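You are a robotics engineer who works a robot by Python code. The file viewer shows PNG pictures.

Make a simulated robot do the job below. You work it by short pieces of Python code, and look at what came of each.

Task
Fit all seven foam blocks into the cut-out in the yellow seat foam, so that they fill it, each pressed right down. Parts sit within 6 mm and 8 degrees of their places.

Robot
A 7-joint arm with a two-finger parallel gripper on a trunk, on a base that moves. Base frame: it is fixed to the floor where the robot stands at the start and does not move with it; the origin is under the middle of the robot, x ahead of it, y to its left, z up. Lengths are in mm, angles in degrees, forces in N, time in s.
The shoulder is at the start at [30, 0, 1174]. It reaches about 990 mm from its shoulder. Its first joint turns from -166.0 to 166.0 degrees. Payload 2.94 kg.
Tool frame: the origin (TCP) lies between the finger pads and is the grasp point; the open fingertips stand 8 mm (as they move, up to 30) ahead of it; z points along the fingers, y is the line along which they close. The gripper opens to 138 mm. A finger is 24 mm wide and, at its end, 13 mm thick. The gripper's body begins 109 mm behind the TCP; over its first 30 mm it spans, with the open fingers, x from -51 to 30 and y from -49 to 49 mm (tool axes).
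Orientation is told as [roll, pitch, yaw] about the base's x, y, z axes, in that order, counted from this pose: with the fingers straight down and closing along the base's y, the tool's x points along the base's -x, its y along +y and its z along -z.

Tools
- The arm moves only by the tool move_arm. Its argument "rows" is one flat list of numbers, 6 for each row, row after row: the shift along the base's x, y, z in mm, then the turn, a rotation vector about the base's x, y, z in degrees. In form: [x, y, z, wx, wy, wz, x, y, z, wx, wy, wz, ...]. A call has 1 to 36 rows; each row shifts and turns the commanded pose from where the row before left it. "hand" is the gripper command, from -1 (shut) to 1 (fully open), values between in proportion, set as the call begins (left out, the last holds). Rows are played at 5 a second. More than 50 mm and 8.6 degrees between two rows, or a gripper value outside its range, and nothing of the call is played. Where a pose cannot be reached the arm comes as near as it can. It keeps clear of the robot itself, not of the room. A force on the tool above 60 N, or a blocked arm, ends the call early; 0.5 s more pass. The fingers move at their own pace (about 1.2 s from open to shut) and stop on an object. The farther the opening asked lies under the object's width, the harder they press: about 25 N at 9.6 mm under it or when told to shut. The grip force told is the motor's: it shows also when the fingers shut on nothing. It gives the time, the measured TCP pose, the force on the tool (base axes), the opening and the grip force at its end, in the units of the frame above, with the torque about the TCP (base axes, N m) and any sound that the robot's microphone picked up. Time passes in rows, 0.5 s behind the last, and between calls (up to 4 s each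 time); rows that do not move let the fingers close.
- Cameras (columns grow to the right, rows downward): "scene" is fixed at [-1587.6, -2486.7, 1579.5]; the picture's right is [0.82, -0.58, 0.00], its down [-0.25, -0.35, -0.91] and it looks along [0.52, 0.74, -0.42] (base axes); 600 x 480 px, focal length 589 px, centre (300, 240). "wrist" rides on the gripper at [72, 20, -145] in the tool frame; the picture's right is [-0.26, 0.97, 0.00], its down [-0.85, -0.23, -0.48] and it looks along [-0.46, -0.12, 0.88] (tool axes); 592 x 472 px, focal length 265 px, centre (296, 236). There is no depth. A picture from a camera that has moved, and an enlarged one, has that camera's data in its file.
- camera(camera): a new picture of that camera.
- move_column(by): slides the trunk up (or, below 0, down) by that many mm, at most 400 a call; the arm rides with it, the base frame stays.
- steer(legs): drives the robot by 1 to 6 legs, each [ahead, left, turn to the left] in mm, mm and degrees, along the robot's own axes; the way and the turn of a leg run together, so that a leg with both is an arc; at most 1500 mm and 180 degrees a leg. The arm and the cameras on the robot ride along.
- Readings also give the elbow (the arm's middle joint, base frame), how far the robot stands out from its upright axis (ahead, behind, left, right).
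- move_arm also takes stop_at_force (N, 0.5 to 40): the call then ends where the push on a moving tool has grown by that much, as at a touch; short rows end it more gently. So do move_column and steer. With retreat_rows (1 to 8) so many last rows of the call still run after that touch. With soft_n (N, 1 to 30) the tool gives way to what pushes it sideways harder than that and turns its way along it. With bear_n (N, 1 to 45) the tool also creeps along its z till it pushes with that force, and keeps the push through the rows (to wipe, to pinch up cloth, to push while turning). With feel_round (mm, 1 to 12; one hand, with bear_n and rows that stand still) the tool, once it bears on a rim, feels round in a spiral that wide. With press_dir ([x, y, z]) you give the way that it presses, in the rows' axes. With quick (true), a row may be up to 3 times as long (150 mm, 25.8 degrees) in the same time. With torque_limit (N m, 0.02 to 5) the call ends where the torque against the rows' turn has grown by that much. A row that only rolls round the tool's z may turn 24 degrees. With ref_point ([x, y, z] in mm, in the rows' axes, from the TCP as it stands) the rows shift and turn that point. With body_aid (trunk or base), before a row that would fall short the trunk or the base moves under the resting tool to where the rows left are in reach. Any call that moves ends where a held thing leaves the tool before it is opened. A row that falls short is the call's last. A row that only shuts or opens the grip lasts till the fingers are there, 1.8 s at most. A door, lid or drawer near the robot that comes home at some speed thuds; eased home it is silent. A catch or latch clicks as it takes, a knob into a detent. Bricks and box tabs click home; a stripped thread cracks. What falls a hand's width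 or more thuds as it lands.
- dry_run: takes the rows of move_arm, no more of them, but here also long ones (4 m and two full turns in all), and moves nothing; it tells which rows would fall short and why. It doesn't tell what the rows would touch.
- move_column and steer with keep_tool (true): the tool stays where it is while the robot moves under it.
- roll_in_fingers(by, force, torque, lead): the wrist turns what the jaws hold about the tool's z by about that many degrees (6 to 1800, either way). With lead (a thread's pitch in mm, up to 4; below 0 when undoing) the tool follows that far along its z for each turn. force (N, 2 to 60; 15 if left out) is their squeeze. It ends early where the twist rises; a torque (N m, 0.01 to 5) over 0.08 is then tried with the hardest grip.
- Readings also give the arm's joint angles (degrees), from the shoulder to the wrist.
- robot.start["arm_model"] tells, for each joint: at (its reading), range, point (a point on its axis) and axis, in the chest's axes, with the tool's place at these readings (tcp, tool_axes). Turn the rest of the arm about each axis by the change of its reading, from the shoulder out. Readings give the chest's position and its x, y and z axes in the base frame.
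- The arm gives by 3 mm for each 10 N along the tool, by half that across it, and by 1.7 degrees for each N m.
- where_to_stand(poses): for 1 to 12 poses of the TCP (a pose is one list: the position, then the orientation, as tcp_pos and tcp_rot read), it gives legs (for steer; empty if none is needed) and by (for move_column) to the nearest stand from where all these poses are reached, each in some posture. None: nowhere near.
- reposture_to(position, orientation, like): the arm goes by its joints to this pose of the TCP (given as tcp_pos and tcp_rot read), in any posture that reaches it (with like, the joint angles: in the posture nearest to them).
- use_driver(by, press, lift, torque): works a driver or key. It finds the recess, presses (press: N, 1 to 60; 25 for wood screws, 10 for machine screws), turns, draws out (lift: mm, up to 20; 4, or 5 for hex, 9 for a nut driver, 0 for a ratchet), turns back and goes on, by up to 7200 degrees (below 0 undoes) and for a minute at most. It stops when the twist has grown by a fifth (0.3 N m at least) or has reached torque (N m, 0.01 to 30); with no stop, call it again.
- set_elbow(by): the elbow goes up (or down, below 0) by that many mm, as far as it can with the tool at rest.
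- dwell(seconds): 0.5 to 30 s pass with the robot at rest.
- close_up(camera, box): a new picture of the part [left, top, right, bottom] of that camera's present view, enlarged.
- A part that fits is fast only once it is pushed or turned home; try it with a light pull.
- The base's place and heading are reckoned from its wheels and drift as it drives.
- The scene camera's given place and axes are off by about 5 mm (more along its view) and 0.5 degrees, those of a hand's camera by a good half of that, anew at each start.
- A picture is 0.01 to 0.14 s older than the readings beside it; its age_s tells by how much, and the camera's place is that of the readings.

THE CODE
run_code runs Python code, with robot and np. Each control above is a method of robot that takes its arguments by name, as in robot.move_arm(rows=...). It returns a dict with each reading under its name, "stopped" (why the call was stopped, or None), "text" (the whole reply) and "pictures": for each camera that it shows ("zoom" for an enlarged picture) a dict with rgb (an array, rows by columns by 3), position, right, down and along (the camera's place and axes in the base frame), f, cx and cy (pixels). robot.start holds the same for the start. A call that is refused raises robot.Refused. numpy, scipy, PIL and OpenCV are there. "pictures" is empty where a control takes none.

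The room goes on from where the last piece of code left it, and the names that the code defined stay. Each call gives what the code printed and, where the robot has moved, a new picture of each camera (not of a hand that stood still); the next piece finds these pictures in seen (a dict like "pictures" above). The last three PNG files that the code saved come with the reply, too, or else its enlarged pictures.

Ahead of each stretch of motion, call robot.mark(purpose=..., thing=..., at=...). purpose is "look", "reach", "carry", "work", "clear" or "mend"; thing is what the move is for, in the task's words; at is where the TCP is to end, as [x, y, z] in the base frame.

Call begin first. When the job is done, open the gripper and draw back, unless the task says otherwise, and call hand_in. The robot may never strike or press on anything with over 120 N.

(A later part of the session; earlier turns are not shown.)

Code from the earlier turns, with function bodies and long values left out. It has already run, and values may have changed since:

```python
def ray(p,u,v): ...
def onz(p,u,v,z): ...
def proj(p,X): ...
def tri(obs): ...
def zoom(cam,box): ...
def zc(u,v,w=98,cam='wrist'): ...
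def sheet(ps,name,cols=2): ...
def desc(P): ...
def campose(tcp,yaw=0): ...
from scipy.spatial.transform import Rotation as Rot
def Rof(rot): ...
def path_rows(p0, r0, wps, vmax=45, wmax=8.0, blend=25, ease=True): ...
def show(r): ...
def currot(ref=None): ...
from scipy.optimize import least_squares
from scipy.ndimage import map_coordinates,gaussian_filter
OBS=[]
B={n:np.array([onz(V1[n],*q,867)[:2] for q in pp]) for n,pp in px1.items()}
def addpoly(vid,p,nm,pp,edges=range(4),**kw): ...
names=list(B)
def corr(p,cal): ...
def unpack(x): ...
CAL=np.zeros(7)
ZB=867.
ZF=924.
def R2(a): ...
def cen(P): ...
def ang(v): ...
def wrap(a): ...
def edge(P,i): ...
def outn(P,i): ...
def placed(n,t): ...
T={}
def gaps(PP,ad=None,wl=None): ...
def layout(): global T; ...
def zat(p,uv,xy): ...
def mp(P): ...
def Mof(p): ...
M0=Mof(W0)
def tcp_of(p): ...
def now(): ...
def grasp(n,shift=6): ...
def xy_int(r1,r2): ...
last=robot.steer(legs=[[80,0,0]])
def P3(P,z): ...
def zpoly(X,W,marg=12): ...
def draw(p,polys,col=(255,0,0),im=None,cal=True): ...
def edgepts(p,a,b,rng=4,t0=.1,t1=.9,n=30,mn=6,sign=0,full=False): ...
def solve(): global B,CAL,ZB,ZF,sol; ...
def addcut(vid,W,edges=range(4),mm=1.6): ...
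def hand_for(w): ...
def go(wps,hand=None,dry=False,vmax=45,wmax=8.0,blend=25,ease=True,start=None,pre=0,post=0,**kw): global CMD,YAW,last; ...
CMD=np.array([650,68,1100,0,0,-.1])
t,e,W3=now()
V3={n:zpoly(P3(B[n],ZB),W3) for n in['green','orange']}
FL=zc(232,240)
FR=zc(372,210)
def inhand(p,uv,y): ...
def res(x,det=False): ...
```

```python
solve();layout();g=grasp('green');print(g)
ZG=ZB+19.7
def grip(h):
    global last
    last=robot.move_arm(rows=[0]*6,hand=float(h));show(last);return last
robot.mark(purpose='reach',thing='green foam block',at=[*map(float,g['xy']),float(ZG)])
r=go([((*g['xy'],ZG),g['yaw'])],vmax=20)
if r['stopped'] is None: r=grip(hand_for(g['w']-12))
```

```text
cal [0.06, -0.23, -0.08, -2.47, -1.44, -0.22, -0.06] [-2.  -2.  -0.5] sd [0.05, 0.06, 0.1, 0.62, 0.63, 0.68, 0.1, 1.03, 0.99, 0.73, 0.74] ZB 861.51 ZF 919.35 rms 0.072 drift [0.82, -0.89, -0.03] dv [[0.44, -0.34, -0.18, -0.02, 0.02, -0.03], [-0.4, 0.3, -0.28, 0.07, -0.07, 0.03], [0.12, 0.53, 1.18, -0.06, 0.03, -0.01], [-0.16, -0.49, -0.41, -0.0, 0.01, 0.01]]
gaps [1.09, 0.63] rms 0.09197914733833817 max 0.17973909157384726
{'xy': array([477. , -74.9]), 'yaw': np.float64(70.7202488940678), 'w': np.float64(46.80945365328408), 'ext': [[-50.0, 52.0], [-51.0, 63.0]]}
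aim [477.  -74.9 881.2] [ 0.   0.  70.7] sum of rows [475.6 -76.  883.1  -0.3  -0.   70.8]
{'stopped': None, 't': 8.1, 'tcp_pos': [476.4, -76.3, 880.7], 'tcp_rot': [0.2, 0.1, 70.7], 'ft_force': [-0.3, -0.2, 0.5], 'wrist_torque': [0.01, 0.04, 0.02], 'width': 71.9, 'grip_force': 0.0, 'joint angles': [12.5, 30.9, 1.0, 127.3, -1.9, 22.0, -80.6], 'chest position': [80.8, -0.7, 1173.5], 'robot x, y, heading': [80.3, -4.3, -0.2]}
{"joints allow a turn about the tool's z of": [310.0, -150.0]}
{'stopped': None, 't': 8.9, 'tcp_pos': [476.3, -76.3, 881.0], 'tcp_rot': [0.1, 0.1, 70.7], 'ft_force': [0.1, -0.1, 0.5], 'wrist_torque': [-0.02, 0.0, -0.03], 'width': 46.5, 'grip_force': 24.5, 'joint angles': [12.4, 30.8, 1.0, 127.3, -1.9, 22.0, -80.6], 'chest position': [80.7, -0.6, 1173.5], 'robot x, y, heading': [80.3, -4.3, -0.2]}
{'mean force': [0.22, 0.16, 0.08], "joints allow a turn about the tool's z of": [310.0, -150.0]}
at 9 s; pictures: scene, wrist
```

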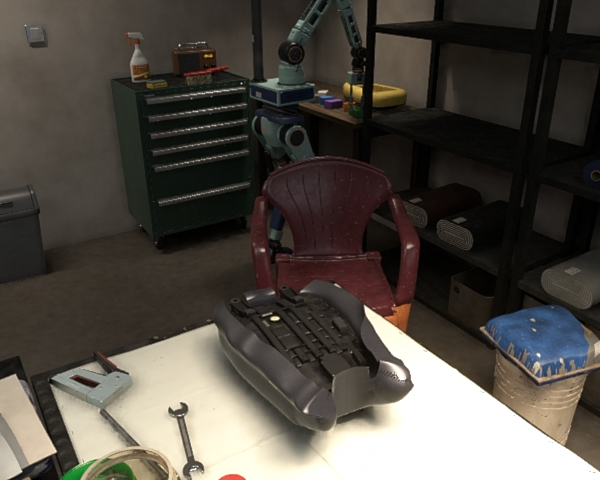

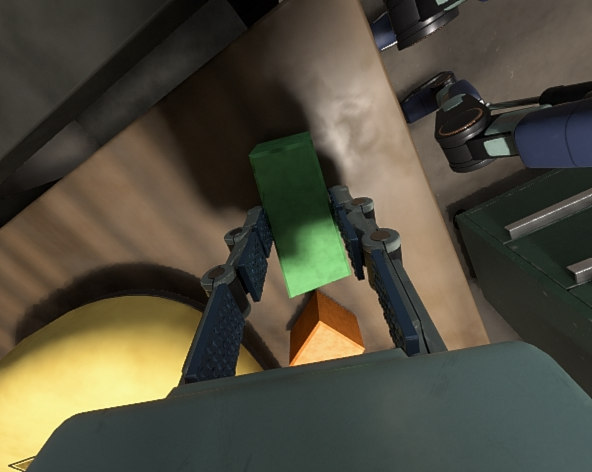

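```python
def shape(n): return B[n]-cen(B[n])
def pose3(n,q,dz=0):
    # q: x,y,z,yaw,(tilt x, tilt y)
    X=P3(shape(n)@R2(q[3]).T,dz)
    if len(q)>4: X=Rot.from_rotvec([q[4],q[5],0],degrees=True).apply(X)
    return X+q[:3]
def coarse(p,n,q,dxy=4,dth=5):
    c=corr(p,CAL);im=gaussian_filter(np.log(p['rgb'].astype(np.float32)+12),(1.2,1.2,0))
    ts=np.linspace(.08,.92,14);best=(-1,None);gx=np.arange(-dxy,dxy+.01,.5)
    D=np.array([[a,b,0] for a in gx for b in gx])
    for th in np.arange(-dth,dth+.01,.5):
        X=pose3(n,np.r_[q[:3],q[3]+th,q[4:]]);Y=np.roll(X,-1,0)
        S=X[:,None]+(Y-X)[:,None]*ts[None,:,None];e=proj(c,Y)-proj(c,X);e/=np.linalg.norm(e,axis=1)[:,None];nn=np.c_[-e[:,1],e[:,0]][None,:,None]*2.5
        U=proj(c,S[None]+D[:,None,None])
        f=lambda V:np.stack([map_coordinates(im[...,k],[V[...,1]-.5,V[...,0]-.5],order=1,mode='nearest') for k in range(3)],-1)
        sc=np.sqrt(np.linalg.norm(f(U+nn)-f(U-nn),axis=-1)).sum((1,2));k=sc.argmax()
        if sc[k]>best[0]:best=(sc[k],np.r_[q[:3]+D[k],q[3]+th,q[4:]])
    return best[1]
def fitblock(W,n,q,dxy=4,dth=5,sz=1.0,st=.02,edges=range(4),vb=True):
    q=np.r_[q,0,0][:6].astype(float);p=zpoly(np.r_[pose3(n,q),pose3(n,q,-40)],W,12);c=corr(p,CAL)
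    q0=q.copy()
    if dxy: q=coarse(p,n,q,dxy,dth)
    for rng in(4,2.5):
        uv=proj(c,pose3(n,q));ob=[(i,edgepts(p,*edge(uv,i),rng=rng,t0=.06,t1=.94,mn=3)) for i in edges];ob=[o for o in ob if o[1] is not None]
        def f(x):
            uv=proj(c,pose3(n,x));return np.r_[np.concatenate([(o-uv[i])@outn(uv,i) for i,o in ob])/.3,(x[2]-q0[2])/sz,(x[4:]-q0[4:])/st,(x[:2]-q[:2])/5]
        so=least_squares(f,q);q=so.x
    if vb: print(n,'fit',np.round(q,2).tolist(),'edges',[o[0] for o in ob],'res px',so.fun[:-5]*.3)
    im=draw(p,[pose3(n,q)]);im=draw(p,[pose3(n,q,-39.5)],(0,255,255),im)
    return q,im,p
def to_hand(W,q):
    t,R=tcp_of(W);return R.inv().apply(q[:3]-t), R.inv()*Rot.from_rotvec([q[4],q[5],0],degrees=True)*Rof([0,0,q[3]])
def from_hand(W,h):
    t,R=tcp_of(W);Rb=R*h[1];yaw=Rb.as_euler('xyz',degrees=True)[2];tv=(Rb*Rof([0,0,-yaw])).as_rotvec(degrees=True);return np.r_[t+R.apply(h[0]),yaw,tv[:2]]
def tcp_for(h,tgt,z):
    yaw=wrap(tgt[2]-h[1].as_euler('xyz',degrees=True)[2]);return np.r_[tgt[:2],z]-Rof([0,0,yaw]).apply(h[0]),yaw
t,e,W=now()
q,im,p=fitblock(W,'green',np.r_[cen(B['green']),ZB,0]);print(cen(B['green']))
H=to_hand(W,q);print(H[0],H[1].as_euler('xyz',degrees=True),tcp_for(H,T['green'],ZF+13))
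FL=zc(255,235);FR=zc(348,212)
sheet([im,p,FL,FR],'a.png')
```

```text
green fit [479.34, -68.62, 862.05, 0.1, 0.0, -0.0] edges [0, 1, 2, 3] res px [ 0.   0.2  0.  -0.1  0.2  0.  -0.2  0.1]
[479.4 -69.4]
[  8.    0.3 -19.3] [  0.2  -0.1 -70.6] (array([727.8, 130.3, 951.7]), np.float64(-9.350109064481046))
at 9 s; pictures: a.png
```

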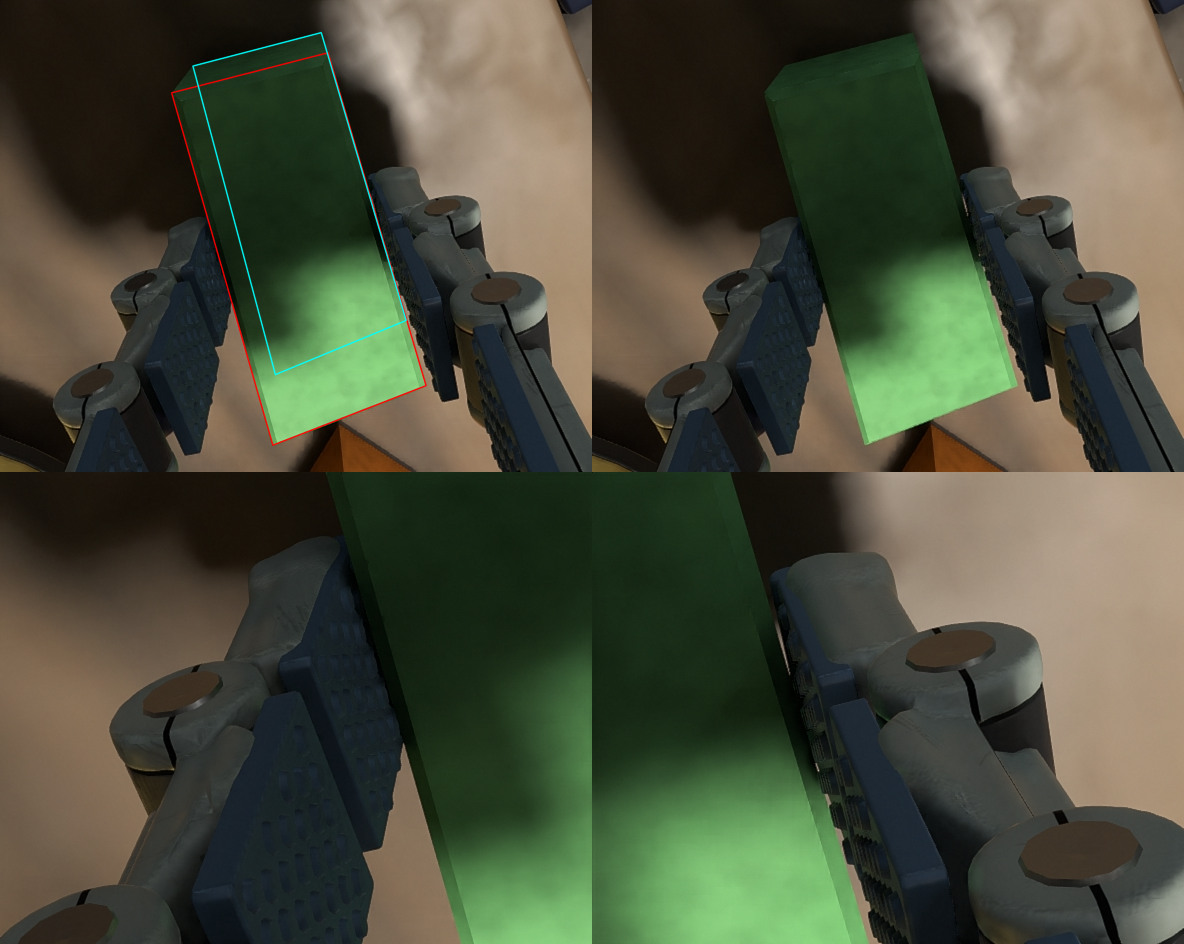

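```python
P,yw=tcp_for(H,T['green'],ZF+13)
robot.mark(purpose='carry',thing='green foam block',at=P.tolist())
r=go([((t[0],t[1],940),e[2]),((497,-60,1012),60),((P[0],P[1],1012),yw),((P[0],P[1],P[2]+38),yw)],blend=40)
```

```text
aim [727.8 130.3 989.7] [ 0.   0.  -9.4] sum of rows [726.4 130.4 991.3  -0.   -0.2  -9.3]
{'stopped': None, 't': 12.1, 'tcp_pos': [725.5, 131.0, 989.2], 'tcp_rot': [-0.2, 0.1, -9.1], 'ft_force': [-0.4, 0.5, -0.1], 'wrist_torque': [-0.01, -0.03, -0.03], 'width': 46.5, 'grip_force': 24.6, 'joint angles': [-17.2, 50.7, -9.6, 64.3, 8.0, 65.8, 16.8], 'chest position': [80.7, -0.7, 1173.5], 'robot x, y, heading': [80.3, -4.4, -0.2]}
{"joints allow a turn about the tool's z of": [170.0, -210.0]}
at 12 s; pictures: scene, wrist
```

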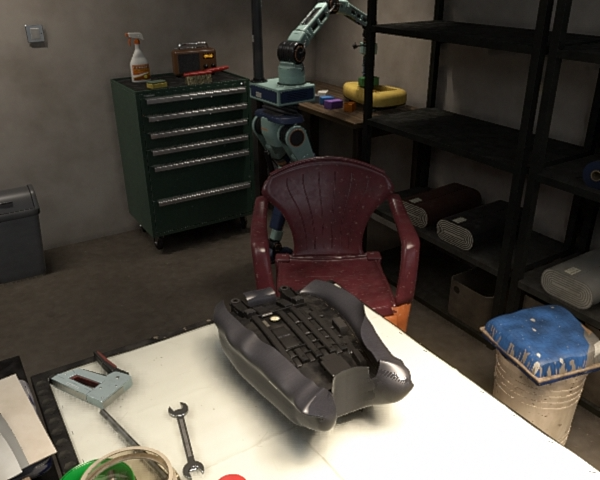

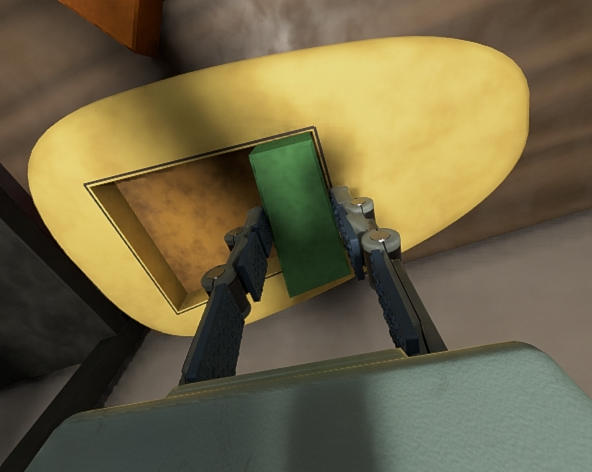

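```python
def cutpts(W,occ=()):
    X=P3(B['cut'],ZF);out=[];ks=np.arange(-5,9,.05);pics=[]
    for i in range(4):
        a,b=edge(X,i);nn=np.r_[outn(B['cut'],i),0];L=np.linalg.norm(b-a);e=(b-a)/L;ns=3 if i%2==0 else 2
        for k in range(ns):
            s0,s1=4+(L-8)*k/ns,4+(L-8)*(k+1)/ns;seg=np.array([a+e*s0,a+e*s1]);m=proj(corr(W,CAL),seg)
            if not any(0<u<592 and 0<v<400 for u,v in m): continue
            p=zpoly(seg,W,12);c=corr(p,CAL);im=gaussian_filter(p['rgb'].astype(np.float32),(.6,.6,0));pics.append((i,p))
            for ss in np.arange(s0,s1,2.):
                U=proj(c,a+e*(ss+np.linspace(-.6,.6,5))[None,:,None]+nn*ks[:,None,None])
                if U.min()<1 or U[...,0].max()>591 or U[...,1].max()>471: continue
                pr=np.stack([map_coordinates(im[...,ch],[U[...,1]-.5,U[...,0]-.5],order=1).mean(1) for ch in range(3)],1)
                y=pr[:,0]+pr[:,1];j=np.arange(70,len(ks)-32);sc=np.minimum(y[j-26],y[j+26])/(y[j]+10);jj=j[sc.argmax()]
                o=pr[jj+28]
                if sc.max()<1.8 or not(o[0]>1.25*o[2] and o[1]>1.2*o[2] and o[0]>.95*o[1]): continue
                w=np.clip(min(y[jj-26],y[jj+26])*.8-y[jj-24:jj+25],0,None);lc=ks[jj-24:jj+25]@w/w.sum()
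                jc=int(round((lc+5)/.05));j=np.arange(max(jc-62,5),jc-28);g=y[j+4]-y[j-4];k2=g.argmax();ed=np.nan
                if g[k2]>.12*y[jc-26] and 2<k2<len(g)-3: w=np.clip(g-.6*g[k2],0,None);ed=ks[j]@w/w.sum()
                out.append((i,len(pics)-1,ss,lc,ed))
    return np.array(out),pics
def fitcut(W,vid=None):
    pts,pics=cutpts(W);C=B['cut'];c0=C.mean(0);o=corr(W,CAL)['position']
    ok=~np.isnan(pts[:,4]);I=pts[:,0].astype(int)
    print('rim pts',[(int((I==i).sum()),int((ok&(I==i)).sum()),round(float(np.nanmedian((pts[:,3]-pts[:,4])[I==i])),2) if (ok&(I==i)).any() else None) for i in range(4)])
    pts=pts[ok];I=I[ok];N=np.array([outn(C,i) for i in I]);E=np.c_[N[:,1],-N[:,0]]
    X=P3(C[I]+E*pts[:,2:3]+N*pts[:,4:5],ZF)
    def f(x):
        Y=o[:2]+(X-o)[:,:2]*(ZF+x[2]-o[2])/(ZF-o[2]);Y=(Y-c0-x[:2])@R2(x[3])+c0
        return np.r_[((Y-C[I])*N).sum(1)/.1,x[2]/.5]
    so=least_squares(f,np.zeros(4),loss='soft_l1');x=so.x;rr=so.fun[:-1]*.1
    print('cut offset',np.round(x,2).tolist(),'res by edge',[np.round([np.median(rr[I==i]),rr[I==i].std()],2).tolist() for i in range(4) if (I==i).any()])
    if vid is not None:
        for k,(i,p) in enumerate(pics):
            m=(pts[:,1]==k)&(abs(rr)<.5)
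            if m.sum()>7:
                U=proj(corr(p,CAL),X[m]);mu=U.mean(0);d=np.linalg.svd(U-mu)[2][0];tt=(U-mu)@d;OBS.append((vid,p,'cut',i,np.array([mu+d*tt.min(),mu+d*tt.max()])))
    return x
def to_cut(q,x):
    c0=B['cut'].mean(0);return np.r_[(q[:2]-c0-x[:2])@R2(x[3])+c0,q[2]-x[2],q[3]-x[3],q[4:]]
def from_cut(q,x):
    c0=B['cut'].mean(0);return np.r_[(q[:2]-c0)@R2(x[3]).T+c0+x[:2],q[2]+x[2],q[3]+x[3],q[4:]]
t,e,W=now();print(t,np.round(e,2).tolist())
x=fitcut(W,4);solve();layout();x=fitcut(W)
q,im,p=fitblock(W,'green',from_hand(W,H),dxy=1.5,dth=1.5,st=.3);H2=to_hand(W,q);print(H2[0],H2[1].as_euler('xyz',degrees=True))
print('now',np.round(to_cut(q,x),2).tolist(),'target',np.round(T['green'],2).tolist())
im=draw(p,[P3((B['cut']-B['cut'].mean(0))@R2(x[3]).T+B['cut'].mean(0)+x[:2],ZF+x[2])],(255,0,255),im)
sheet([im,zoom('scene',[340,60,410,116])],'a.png')
```

```text
[724.8 131.4 988.6] [-0.3, 0.16, -9.11]
rim pts [(90, 88, 2.57), (22, 18, 2.29), (27, 26, 2.61), (72, 72, 2.58)]
cut offset [-0.76, 1.84, -0.06, 0.05] res by edge [[-0.03, 0.09], [0.05, 0.04], [-0.06, 0.05], [0.01, 0.02]]
cal [0.06, -0.2, -0.14, -2.47, -1.14, -0.05, -0.07] [-1.6 -2.1 -0.5] sd [0.05, 0.06, 0.1, 0.58, 0.6, 0.67, 0.1, 0.96, 0.92, 0.69, 0.7] ZB 861.43 ZF 919.27 rms 0.073 drift [0.27, -0.25, -0.01] dv [[-0.2, 0.4, -0.25, 0.08, -0.06, 0.03], [-0.16, 1.34, 1.19, -0.05, 0.05, 0.0], [-0.15, -0.31, -0.44, -0.0, 0.01, 0.02], [0.31, -0.67, -0.04, -0.02, -0.02, -0.02]]
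gaps [1.09, 0.62] rms 0.08972277431637742 max 0.17882447444161576
rim pts [(93, 92, 2.56), (22, 18, 2.29), (25, 25, 2.61), (72, 72, 2.59)]
cut offset [-0.36, 0.79, 0.01, 0.03] res by edge [[-0.02, 0.09], [0.03, 0.03], [-0.05, 0.09], [0.01, 0.01]]
green fit [733.12, 130.17, 969.13, -79.73, -0.44, -0.01] edges [0, 1, 2, 3] res px [-0.1  0.3  0.1 -0.1  0.3 -0.1 -0.1  0.1]
[  8.5   0.2 -19.5] [  0.2  -0.2 -70.6]
now [733.52, 129.38, 969.12, -79.76, -0.44, -0.01] target [735.65, 130.31, -79.94]
at 12 s; pictures: a.png
```

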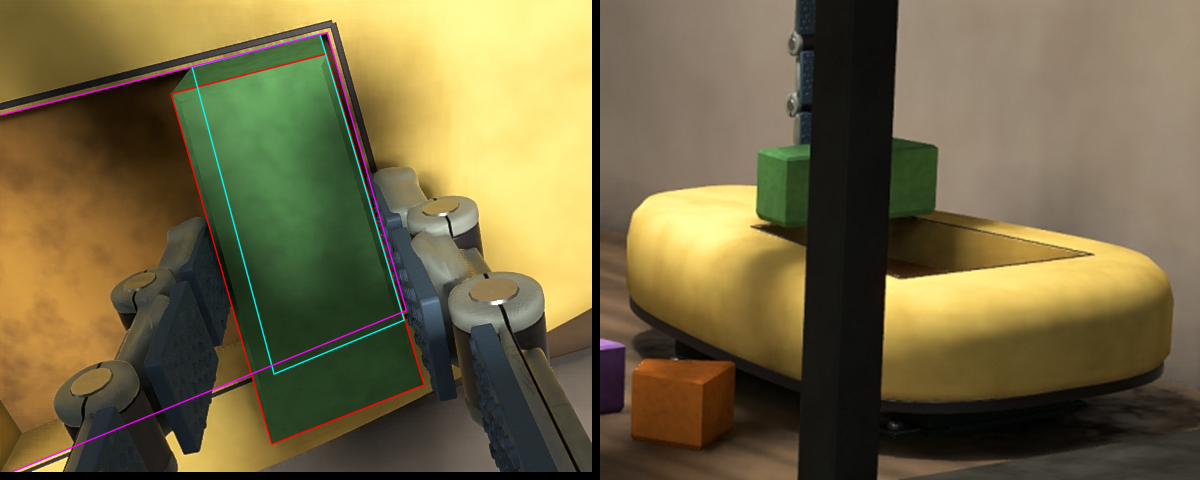

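```python
def rows_move(rows,**kw):
    global last,CMD
    rows=np.array(rows,float).reshape(-1,6);last=robot.move_arm(rows=rows.ravel().tolist(),**kw);CMD=CMD+rows.sum(0);show(last);return last
def check(n,H,bias=(0,0),st=.3,dxy=1.5,dth=1.5):
    t,e,W=now();x=fitcut(W)
    q,im,p=fitblock(W,n,from_hand(W,H),dxy=dxy,dth=dth,st=st);H2=to_hand(W,q)
    tg=from_cut(np.r_[T[n][:2]+bias,q[2]-x[2],T[n][2],0,0],x)
    w=np.array([-q[4],-q[5],wrap(tg[3]-q[3])]);d=tg[:3]-(t+Rot.from_rotvec(w,degrees=True).apply(q[:3]-t))
    h=q[2]-x[2]-ZF
    print('tcp',t,np.round(e,2).tolist(),'in hand',H2[0],H2[1].as_euler('xyz',degrees=True))
    print('NEED shift',np.round(d[:2],2).tolist(),'turn',np.round(w,2).tolist(),'top edge over foam %.2f'%h)
    c0=B['cut'].mean(0);im=draw(p,[P3((B['cut']-c0)@R2(x[3]).T+c0+x[:2],ZF+x[2])],(255,0,255),im)
    sheet([im,p],'a.png');return d,w,h,H2
d,w,h,H2=check('green',H)
r=rows_move([np.r_[d[:2]/2,-3,w*.4]]*2)
```

```text
rim pts [(93, 92, 2.56), (22, 18, 2.29), (25, 25, 2.61), (72, 72, 2.59)]
cut offset [-0.36, 0.79, 0.01, 0.03] res by edge [[-0.02, 0.09], [0.03, 0.03], [-0.05, 0.09], [0.01, 0.01]]
green fit [733.13, 130.17, 969.12, -79.73, -0.44, -0.01] edges [0, 1, 2, 3] res px [-0.1  0.3  0.1 -0.1  0.3 -0.1 -0.1  0.1]
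tcp [724.8 131.4 988.6] [-0.3, 0.16, -9.11] in hand [  8.5   0.2 -19.5] [  0.2  -0.2 -70.6]
NEED shift [2.13, 0.81] turn [0.44, 0.01, -0.18] top edge over foam 49.83
{'stopped': None, 't': 13.0, 'tcp_pos': [729.1, 131.3, 985.0], 'tcp_rot': [0.2, -0.1, -9.6], 'ft_force': [-0.1, -0.6, 0.1], 'wrist_torque': [0.0, 0.0, 0.0], 'width': 46.5, 'grip_force': 24.8, 'joint angles': [-17.0, 51.2, -9.4, 64.3, 8.3, 64.9, 17.0], 'chest position': [80.7, -0.7, 1173.5], 'robot x, y, heading': [80.3, -4.3, -0.2]}
{"joints allow a turn about the tool's z of": [170.0, -210.0]}
at 13 s; pictures: scene, wrist, a.png
```

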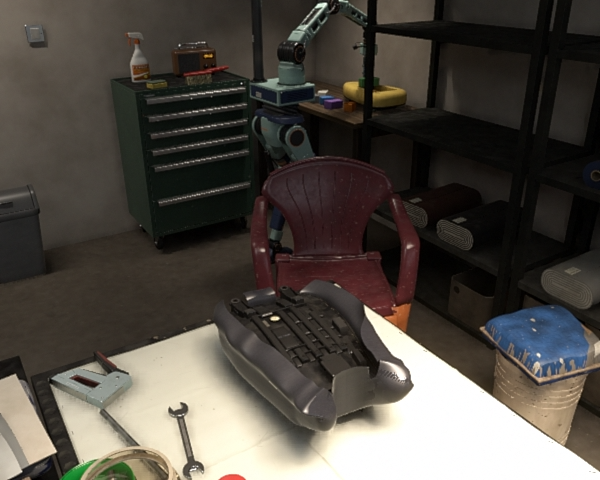

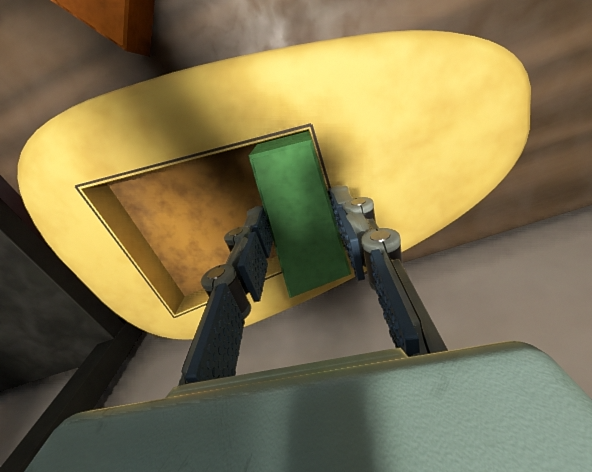

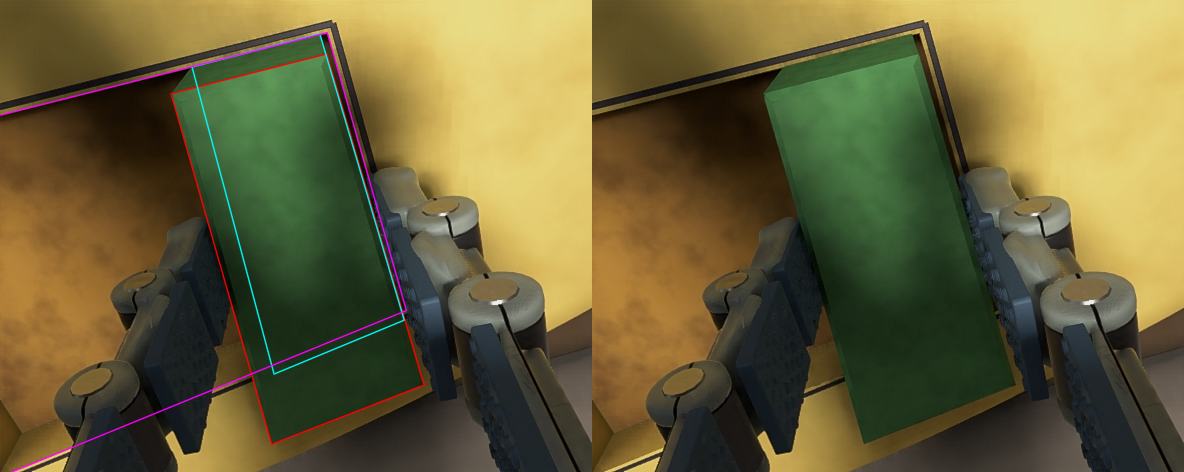

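```python
d,w,h,H2=check('green',H)
```

```text
rim pts [(93, 74, 2.59), (10, 10, 2.24), (27, 27, 2.61), (72, 72, 2.6)]
cut offset [-0.65, -0.17, 0.1, -0.11] res by edge [[-0.01, 0.03], [0.12, 0.01], [-0.07, 0.04], [0.02, 0.09]]
green fit [735.49, 130.01, 964.64, -80.26, 0.07, -0.36] edges [0, 1, 2, 3] res px [ 0.   0.1  0.1 -0.1  0.1  0.  -0.2  0.2]
tcp [727.1 131.2 984.2] [0.2, 0.0, -9.7] in hand [  8.5   0.2 -19.6] [  0.3  -0.2 -70.6]
NEED shift [-0.24, 0.11] turn [-0.07, 0.36, 0.21] top edge over foam 45.27
at 13 s; pictures: a.png
```

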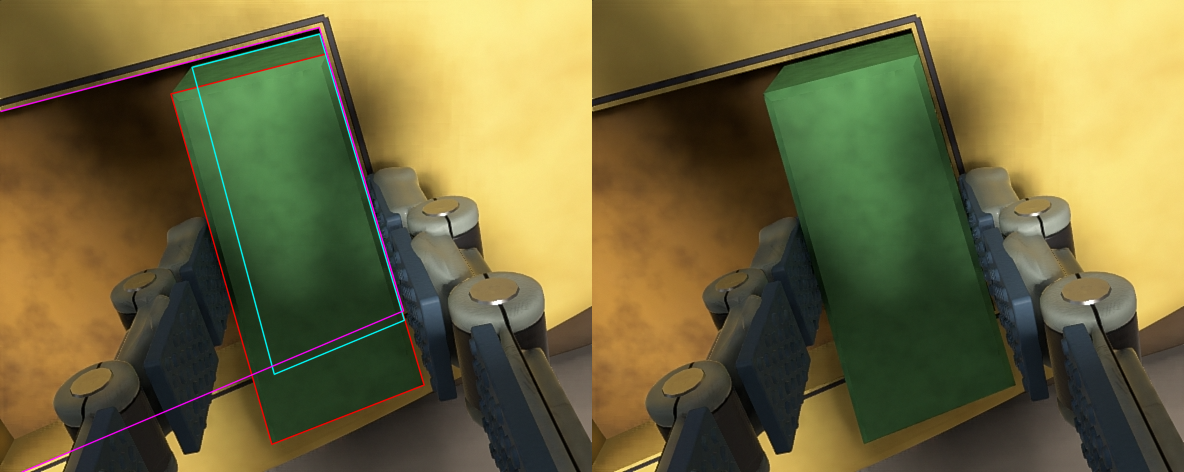

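```python
rows=[np.r_[d[:2]/2,-2.5,w*.25]]*2+[[0,0,-2.5,0,0,0]]*2+[[0,0,-4.5,0,0,0]]*4+[[0,0,-2,0,0,0]]*4
r=rows_move(rows,stop_at_force=10)
```

```text
{'stopped': None, 't': 15.6, 'tcp_pos': [727.4, 131.6, 953.2], 'tcp_rot': [0.1, 0.0, -9.5], 'ft_force': [-2.6, 0.5, 9.1], 'wrist_torque': [-0.06, 0.06, 0.07], 'width': 46.5, 'grip_force': 25.2, 'joint angles': [-17.7, 53.9, -10.6, 64.8, 9.9, 62.1, 16.0], 'chest position': [78.2, -0.0, 1173.6], 'robot x, y, heading': [80.3, -4.3, -0.2]}
{"joints allow a turn about the tool's z of": [180.0, -210.0]}
at 16 s; pictures: scene, wrist
```

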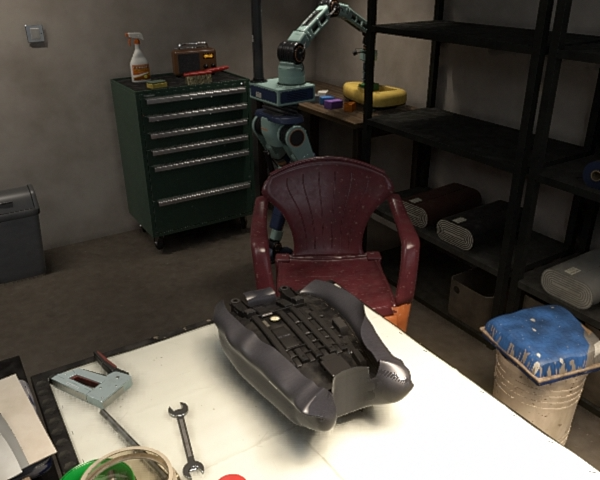

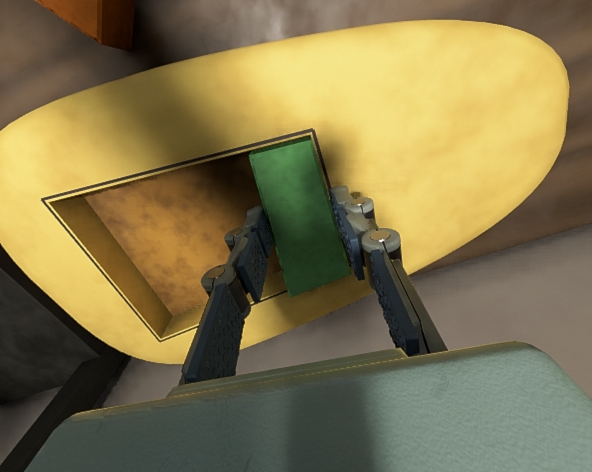

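```python
d,w,h,H2=check('green',H);sheet([zoom('scene',[340,60,410,116])],'b.png',1)
```

```text
rim pts [(93, 93, 2.57), (15, 9, 2.24), (33, 32, 2.64), (72, 72, 2.65)]
cut offset [1.21, -0.26, 0.51, -0.07] res by edge [[-0.0, 0.01], [0.03, 0.01], [-0.03, 0.03], [0.01, 0.04]]
green fit [737.11, 131.35, 935.58, -80.28, -0.11, 1.37] edges [0, 1, 2, 3] res px [-0.4 -1.3  0.4  0.3 -1.1 -0.6  0.3  0.3]
tcp [729.1 131.6 953. ] [0.18, -0.03, -9.52] in hand [  7.9   1.  -17.4] [ -1.5  -0.  -70.8]
NEED shift [-0.57, -1.39] turn [0.11, -1.37, 0.27] top edge over foam 15.80
at 16 s; pictures: a.png, b.png
```

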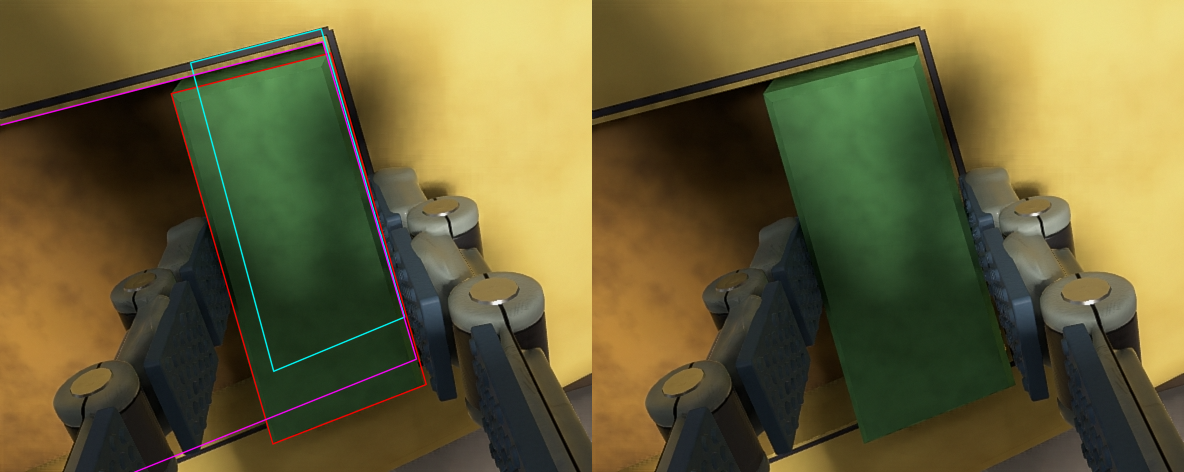

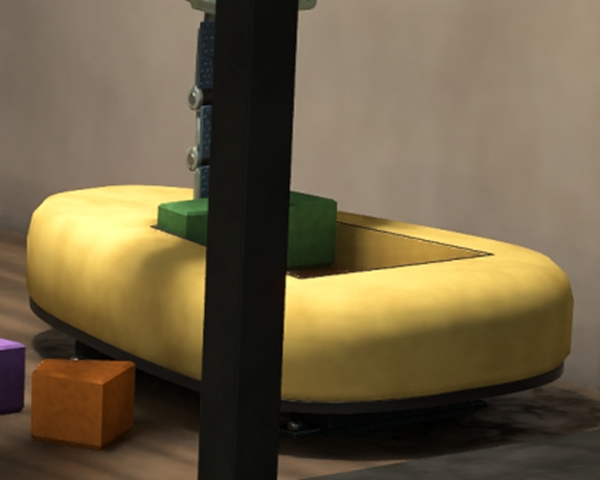

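```python
def release(nm,wopen,up=3):
    t,e,_=now();robot.mark(purpose='clear',thing=nm+' foam block',at=[float(t[0]),float(t[1]),float(t[2]+up)])
    return rows_move([[0,0,up,0,0,0]],hand=float(hand_for(wopen)))
def pick(n,g,dz=0,zt=990):
    t,e,_=now();zg=ZB+20+dz
    robot.mark(purpose='reach',thing=n+' foam block',at=[*map(float,g['xy']),float(zg)])
    r=go([((t[0],t[1],zt),e[2]),((*g['xy'],zt-10),g['yaw']),((*g['xy'],zg),g['yaw'])],hand=hand_for(g['w']+25),blend=35)
    if r['stopped'] is None and np.linalg.norm(np.array(r['tcp_pos'])-[*g['xy'],zg])<5: grip(hand_for(g['w']-12))
    else: print('NOT GRIPPED')
g=grasp('purple');print(g)
r=release('green',g['w']+25)
if r['width']>55: pick('purple',g)
```

```text
{'xy': array([509.1, 154.5]), 'yaw': np.float64(-7.027913311761751), 'w': np.float64(43.1731296413605), 'ext': [[-58.0, 34.0], [-36.0, 41.0]]}
{'stopped': None, 't': 16.4, 'tcp_pos': [729.7, 130.6, 949.5], 'tcp_rot': [0.2, 0.0, -9.4], 'ft_force': [0.2, -0.2, -0.1], 'wrist_torque': [0.03, -0.02, -0.04], 'width': 68.2, 'grip_force': 0.2, 'joint angles': [-17.6, 53.9, -10.6, 65.2, 9.9, 61.6, 15.9], 'chest position': [79.6, -0.3, 1173.4], 'robot x, y, heading': [80.3, -4.3, -0.2]}
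{"joints allow a turn about the tool's z of": [180.0, -210.0]}
aim [509.1 154.5 881.4] [ 0.  0. -7.] sum of rows [509.  154.8 883.5   0.2   0.1  -6.7]
{'stopped': None, 't': 18.9, 'tcp_pos': [509.4, 155.5, 881.5], 'tcp_rot': [0.0, 0.4, -7.1], 'ft_force': [0.5, 0.8, -0.7], 'wrist_torque': [0.04, -0.08, 0.04], 'width': 68.2, 'grip_force': 0.2, 'joint angles': [-27.3, 35.8, -7.3, 116.5, 9.4, 28.7, 20.1], 'chest position': [79.5, -0.4, 1173.5], 'robot x, y, heading': [80.3, -4.3, -0.2]}
{"joints allow a turn about the tool's z of": [200.0, -250.0]}
{'stopped': None, 't': 19.7, 'tcp_pos': [509.5, 155.4, 881.6], 'tcp_rot': [0.0, 0.5, -6.6], 'ft_force': [-0.2, -0.5, -0.2], 'wrist_torque': [0.02, -0.02, 0.03], 'width': 42.7, 'grip_force': 25.0, 'joint angles': [-27.2, 35.8, -7.2, 116.5, 9.2, 28.7, 19.7], 'chest position': [79.6, -0.4, 1173.5], 'robot x, y, heading': [80.3, -4.3, -0.2]}
{'mean force': [-0.27, -0.14, 0.0], "joints allow a turn about the tool's z of": [200.0, -250.0]}
at 20 s; pictures: scene, wrist
```

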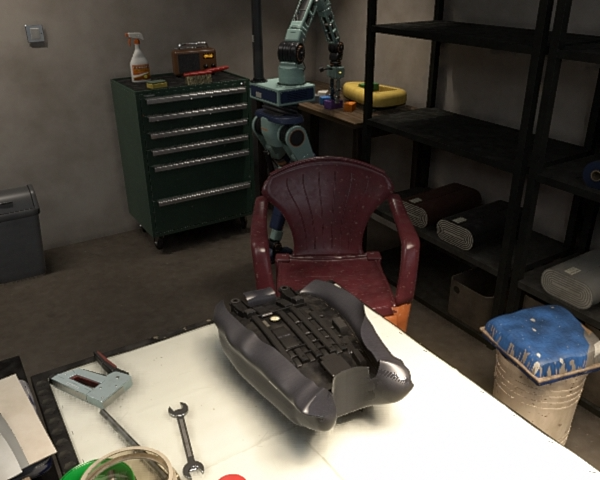

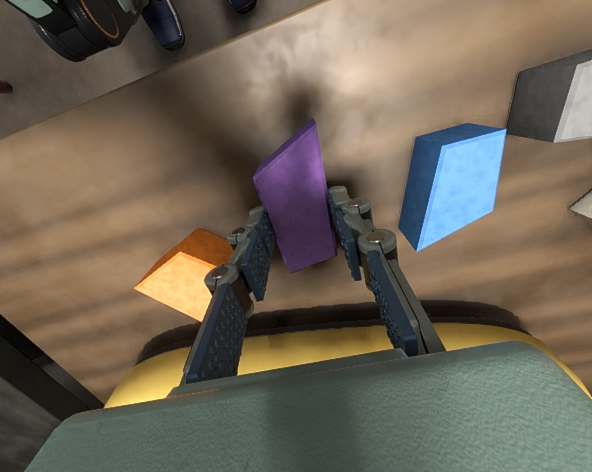

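```python
def held(n):
    t,e,W=now();q,im,p=fitblock(W,n,np.r_[cen(B[n]),ZB,0],dth=7);H=to_hand(W,q)
    print('was',cen(B[n]),'in hand',H[0],H[1].as_euler('xyz',degrees=True));sheet([im,p],'b.png');return H
def carry(n,H,hover,zt=1016):
    t,e,W=now();P,yw=tcp_for(H,T[n],ZF+13.5)
    robot.mark(purpose='carry',thing=n+' foam block',at=P.tolist())
    u=(P[:2]-t[:2]);u/=np.linalg.norm(u)
    return go([((t[0],t[1],942),e[2]),((*(t[:2]+u*25),zt),e[2]+.2*(yw-e[2])),((P[0],P[1],zt),yw),((P[0],P[1],P[2]+hover),yw)],blend=35,post=1)
H=held('purple')
if abs(H[0][2]+20)<2.5: r=carry('purple',H,37)
```

```text
purple fit [503.84, 156.47, 861.46, -0.33, -0.0, 0.0] edges [0, 1, 2, 3] res px [-0.2  0.1 -0.1  0.1  0.2 -0.3  0.1 -0.1]
was [503.2 156. ] in hand [ -4.7   1.4 -19.7] [-0.  -0.6  6.3]
aim [754.2 -19.3 989.4] [ 0.   0.  -8.1] sum of rows [754.6 -19.  991.8   0.2  -0.5  -8.2]
{'stopped': None, 't': 22.6, 'tcp_pos': [757.7, -17.3, 990.3], 'tcp_rot': [-0.1, -0.6, -8.0], 'ft_force': [-0.1, -0.9, -0.3], 'wrist_torque': [-0.02, -0.04, -0.03], 'width': 42.7, 'grip_force': 25.0, 'joint angles': [-4.5, 53.7, -12.2, 59.1, 10.3, 67.8, 1.3], 'chest position': [78.8, -1.0, 1173.8], 'robot x, y, heading': [80.3, -4.3, -0.2]}
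{"joints allow a turn about the tool's z of": [190.0, -190.0]}
at 23 s; pictures: scene, wrist, b.png
```

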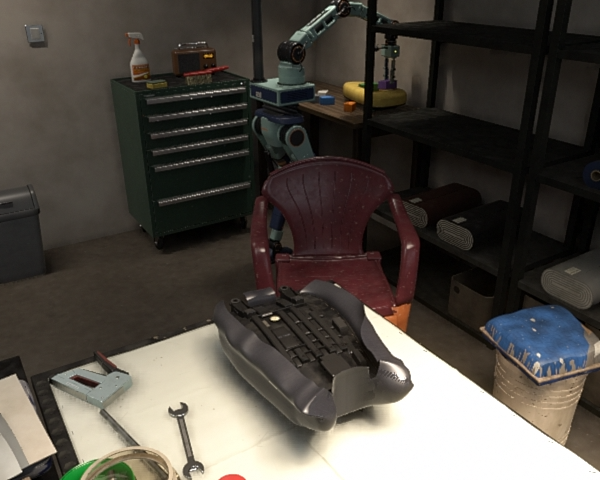

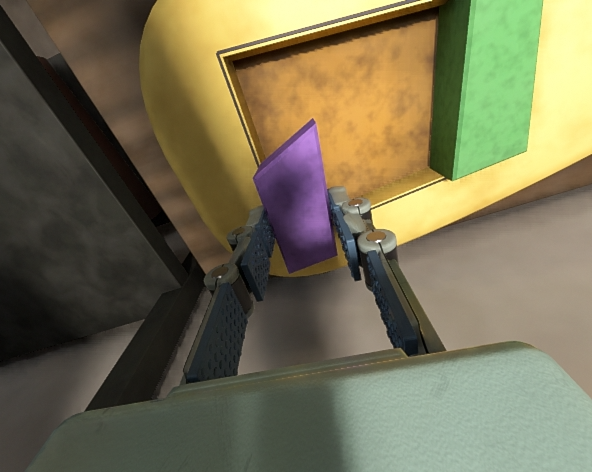

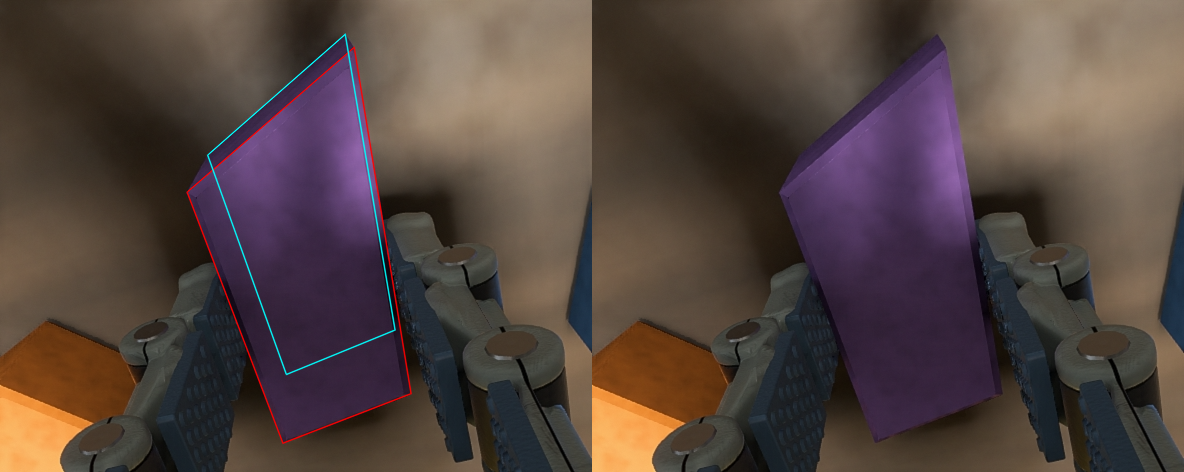

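```python
t,e,W=now();x=fitcut(W,5);solve();layout();x=fitcut(W)
def placed_fit(W,x,n,**kw):
    q,im,p=fitblock(W,n,from_cut(np.r_[T[n][:2],ZF+13.5,T[n][2],0,0],x),**{**dict(dxy=1.5,dth=2,sz=.5),**kw});q=to_cut(q,x)
    print('   PLACED',n,'off',np.round(np.r_[q[:2]-T[n][:2],wrap(q[3]-T[n][2])],2).tolist(),'h %.2f'%(q[2]-ZF),'tilt',q[4:]);return q,im
q,im=placed_fit(W,x,'green');sheet([im],'b.png',1)
d,w,h,H2=check('purple',H)
```

```text
rim pts [(21, 21, 2.54), (0, 0, None), (34, 32, 2.46), (37, 37, 2.54)]
cut offset [-0.61, -1.54, 0.04, -0.04] res by edge [[0.0, 0.0], [0.0, 0.01], [-0.0, 0.07]]
cal [0.06, -0.22, -0.09, -2.16, -1.3, -0.13, -0.08] [-1.7 -1.8 -0.5] sd [0.05, 0.06, 0.09, 0.59, 0.59, 0.67, 0.11, 0.94, 0.89, 0.65, 0.68] ZB 861.42 ZF 919.28 rms 0.072 drift [0.23, -0.59, -0.02] dv [[-0.29, 0.79, 1.22, -0.06, 0.05, -0.0], [-0.25, -0.41, -0.44, -0.0, 0.01, 0.02], [0.21, -1.29, -0.03, -0.03, -0.02, -0.03], [0.33, 0.74, -0.06, 0.02, -0.01, 0.01]]
gaps [1.09, 0.62] rms 0.08932806442968196 max 0.17774750826621866
rim pts [(20, 20, 2.53), (0, 0, None), (33, 32, 2.46), (37, 37, 2.54)]
cut offset [-0.35, -0.83, 0.01, -0.03] res by edge [[0.0, 0.0], [0.0, 0.01], [-0.0, 0.03]]
green fit [735.94, 129.82, 932.91, -80.13, -0.0, 0.0] edges [0, 1, 2] res px [-0.1  0.   0.1 -0.2 -0.1 -0. ]
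   PLACED green off [0.76, 0.7, -0.16] h 13.62 tilt [-0.  0.]
rim pts [(23, 23, 2.54), (0, 0, None), (33, 32, 2.46), (37, 37, 2.54)]
cut offset [-0.34, -0.83, 0.01, -0.03] res by edge [[0.0, 0.0], [0.0, 0.01], [-0.0, 0.03]]
purple fit [751.01, -17.63, 969.27, -1.67, -0.23, -1.05] edges [0, 1, 2, 3] res px [-0.1 -0.  -0.1  0.3 -0.1 -0.1  0.3  0. ]
tcp [755.4 -19.9 989. ] [-0.21, -0.39, -7.99] in hand [ -4.8   1.7 -19.7] [ 0.1 -0.7  6.3]
NEED shift [-1.6, -0.93] turn [0.23, 1.05, -0.17] top edge over foam 49.98
at 23 s; pictures: b.png, a.png
```

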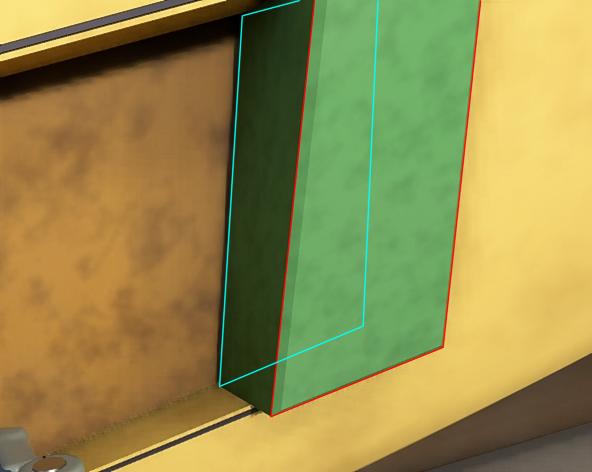

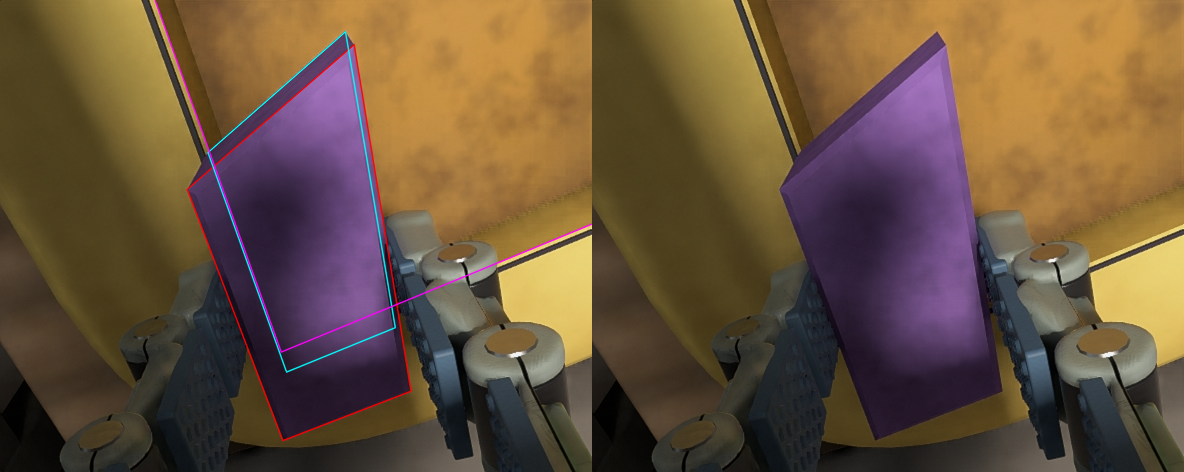

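```python
def insert(d,w,h,hend=13.6,over=4.5,f=10):
    tot=h-hend+over;rows=[np.r_[d[:2]/2,-2.5,w*.4]]*2+[[0,0,-2.5,0,0,0]]*3
    tail=[[0,0,-2,0,0,0]]*(4 if over>0 else 1);rest=tot-12.5-2*len(tail);k=int(np.ceil(rest/4.6))
    return rows_move(rows+[[0,0,-rest/k,0,0,0]]*k+tail,stop_at_force=f)
r=insert(d+[-.3,.1,0],w,h)
```

```text
{'stopped': None, 't': 25.6, 'tcp_pos': [752.5, -19.4, 953.1], 'tcp_rot': [0.1, 0.4, -8.3], 'ft_force': [0.1, 1.0, 7.1], 'wrist_torque': [-0.06, 0.22, -0.01], 'width': 42.7, 'grip_force': 24.5, 'joint angles': [-4.0, 56.4, -11.6, 60.1, 10.8, 64.9, 1.1], 'chest position': [78.3, -1.0, 1174.0], 'robot x, y, heading': [80.3, -4.3, -0.2]}
{"joints allow a turn about the tool's z of": [190.0, -200.0]}
at 26 s; pictures: scene, wrist
```

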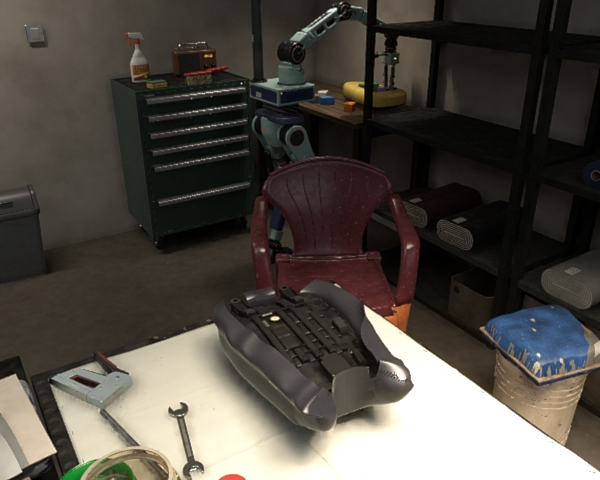

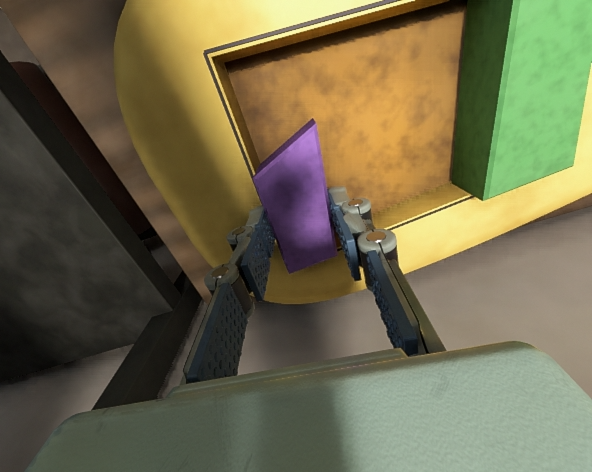

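```python
d,w,h,H2=check('purple',H2,dxy=0)
```

```text
rim pts [(11, 11, 2.56), (0, 0, None), (33, 33, 2.48), (34, 34, 2.55)]
cut offset [0.34, 0.73, 0.41, -0.11] res by edge [[0.01, 0.01], [0.0, 0.01], [-0.0, 0.12]]
purple fit [748.01, -17.2, 934.46, -2.06, 0.25, 0.6] edges [0, 1, 2, 3] res px [ 0.1  0.1 -0.3 -0.1  0.1  0.2  0.1 -0.6]
tcp [752.9 -19.6 953. ] [0.1, 0.47, -8.39] in hand [ -5.    1.6 -18.6] [0.1 0.1 6.3]
NEED shift [1.44, 0.35] turn [-0.25, -0.6, 0.13] top edge over foam 14.77
at 26 s; pictures: a.png
```

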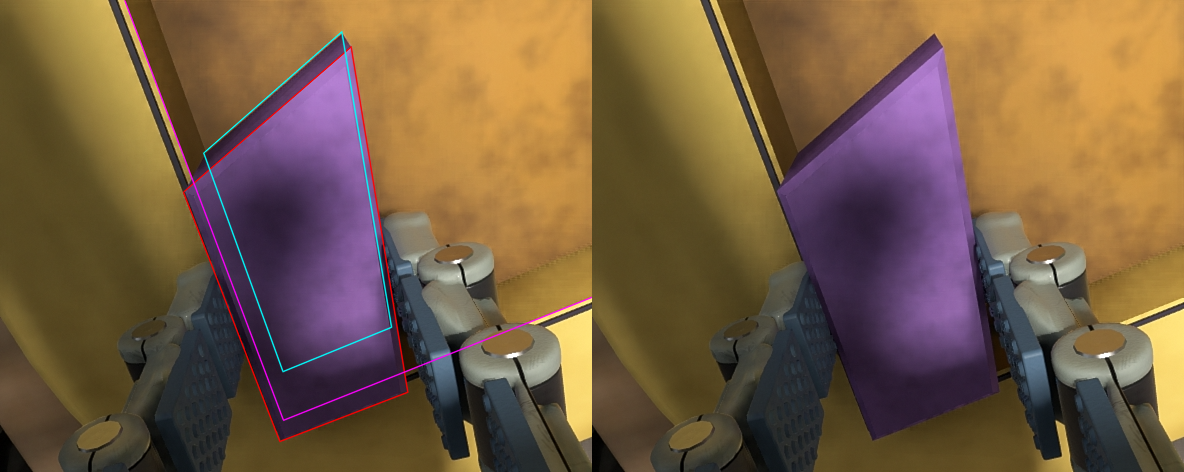

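```python
robot.mark(purpose='work',thing='purple foam block',at=[755,-19.6,952.5])
r=rows_move([[1.3,0,-.3,-.05,-.25,.05]]*2,stop_at_force=12)
```

```text
{'stopped': None, 't': 26.4, 'tcp_pos': [754.6, -19.7, 952.8], 'tcp_rot': [0.0, 0.4, -8.3], 'ft_force': [-4.2, 0.2, 9.0], 'wrist_torque': [-0.08, 0.16, -0.03], 'width': 42.7, 'grip_force': 25.0, 'joint angles': [-4.0, 56.8, -11.6, 59.4, 10.7, 65.3, 1.2], 'chest position': [77.4, -0.4, 1172.8], 'robot x, y, heading': [80.2, -4.3, -0.2]}
{"joints allow a turn about the tool's z of": [190.0, -200.0]}
at 26 s; pictures: scene, wrist
```

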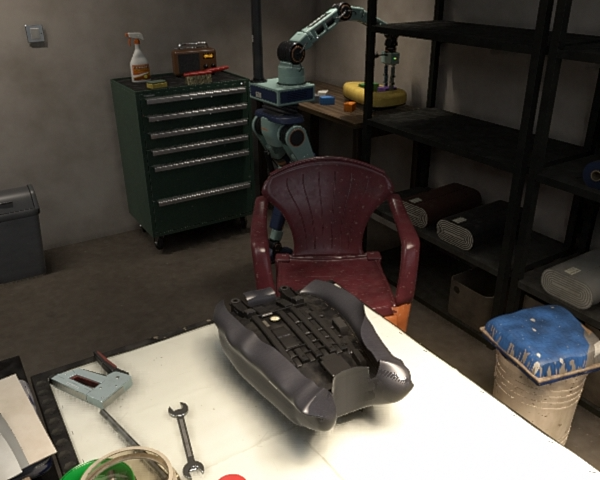

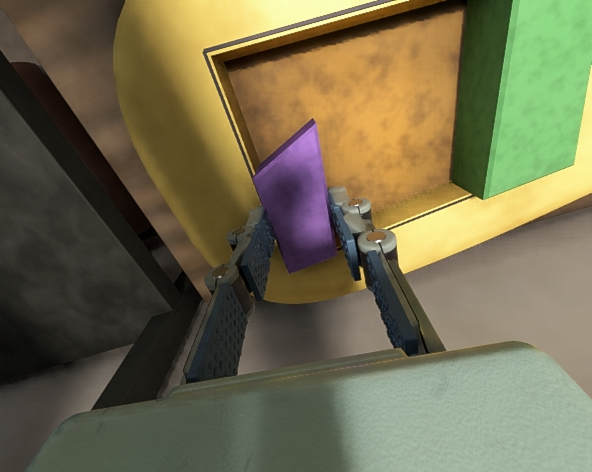

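```python
d,w,h,H2=check('purple',H,dxy=0)
```

```text
rim pts [(8, 8, 2.65), (0, 0, None), (34, 34, 2.46), (34, 34, 2.54)]
cut offset [-0.25, -0.19, -0.78, -0.11] res by edge [[0.02, 0.03], [-0.0, 0.02], [-0.0, 0.14]]
purple fit [748.08, -18.09, 933.43, -2.16, -0.01, 0.83] edges [0, 1, 2, 3] res px [ 0.1  0.1 -0.3 -0.2  0.   0.3  0.1 -0.6]
tcp [753.  -20.4 951.9] [-0.15, 0.56, -8.48] in hand [ -5.    1.6 -18.5] [0.  0.3 6.3]
NEED shift [0.7, 0.25] turn [0.01, -0.83, 0.23] top edge over foam 14.93
at 26 s; pictures: a.png
```

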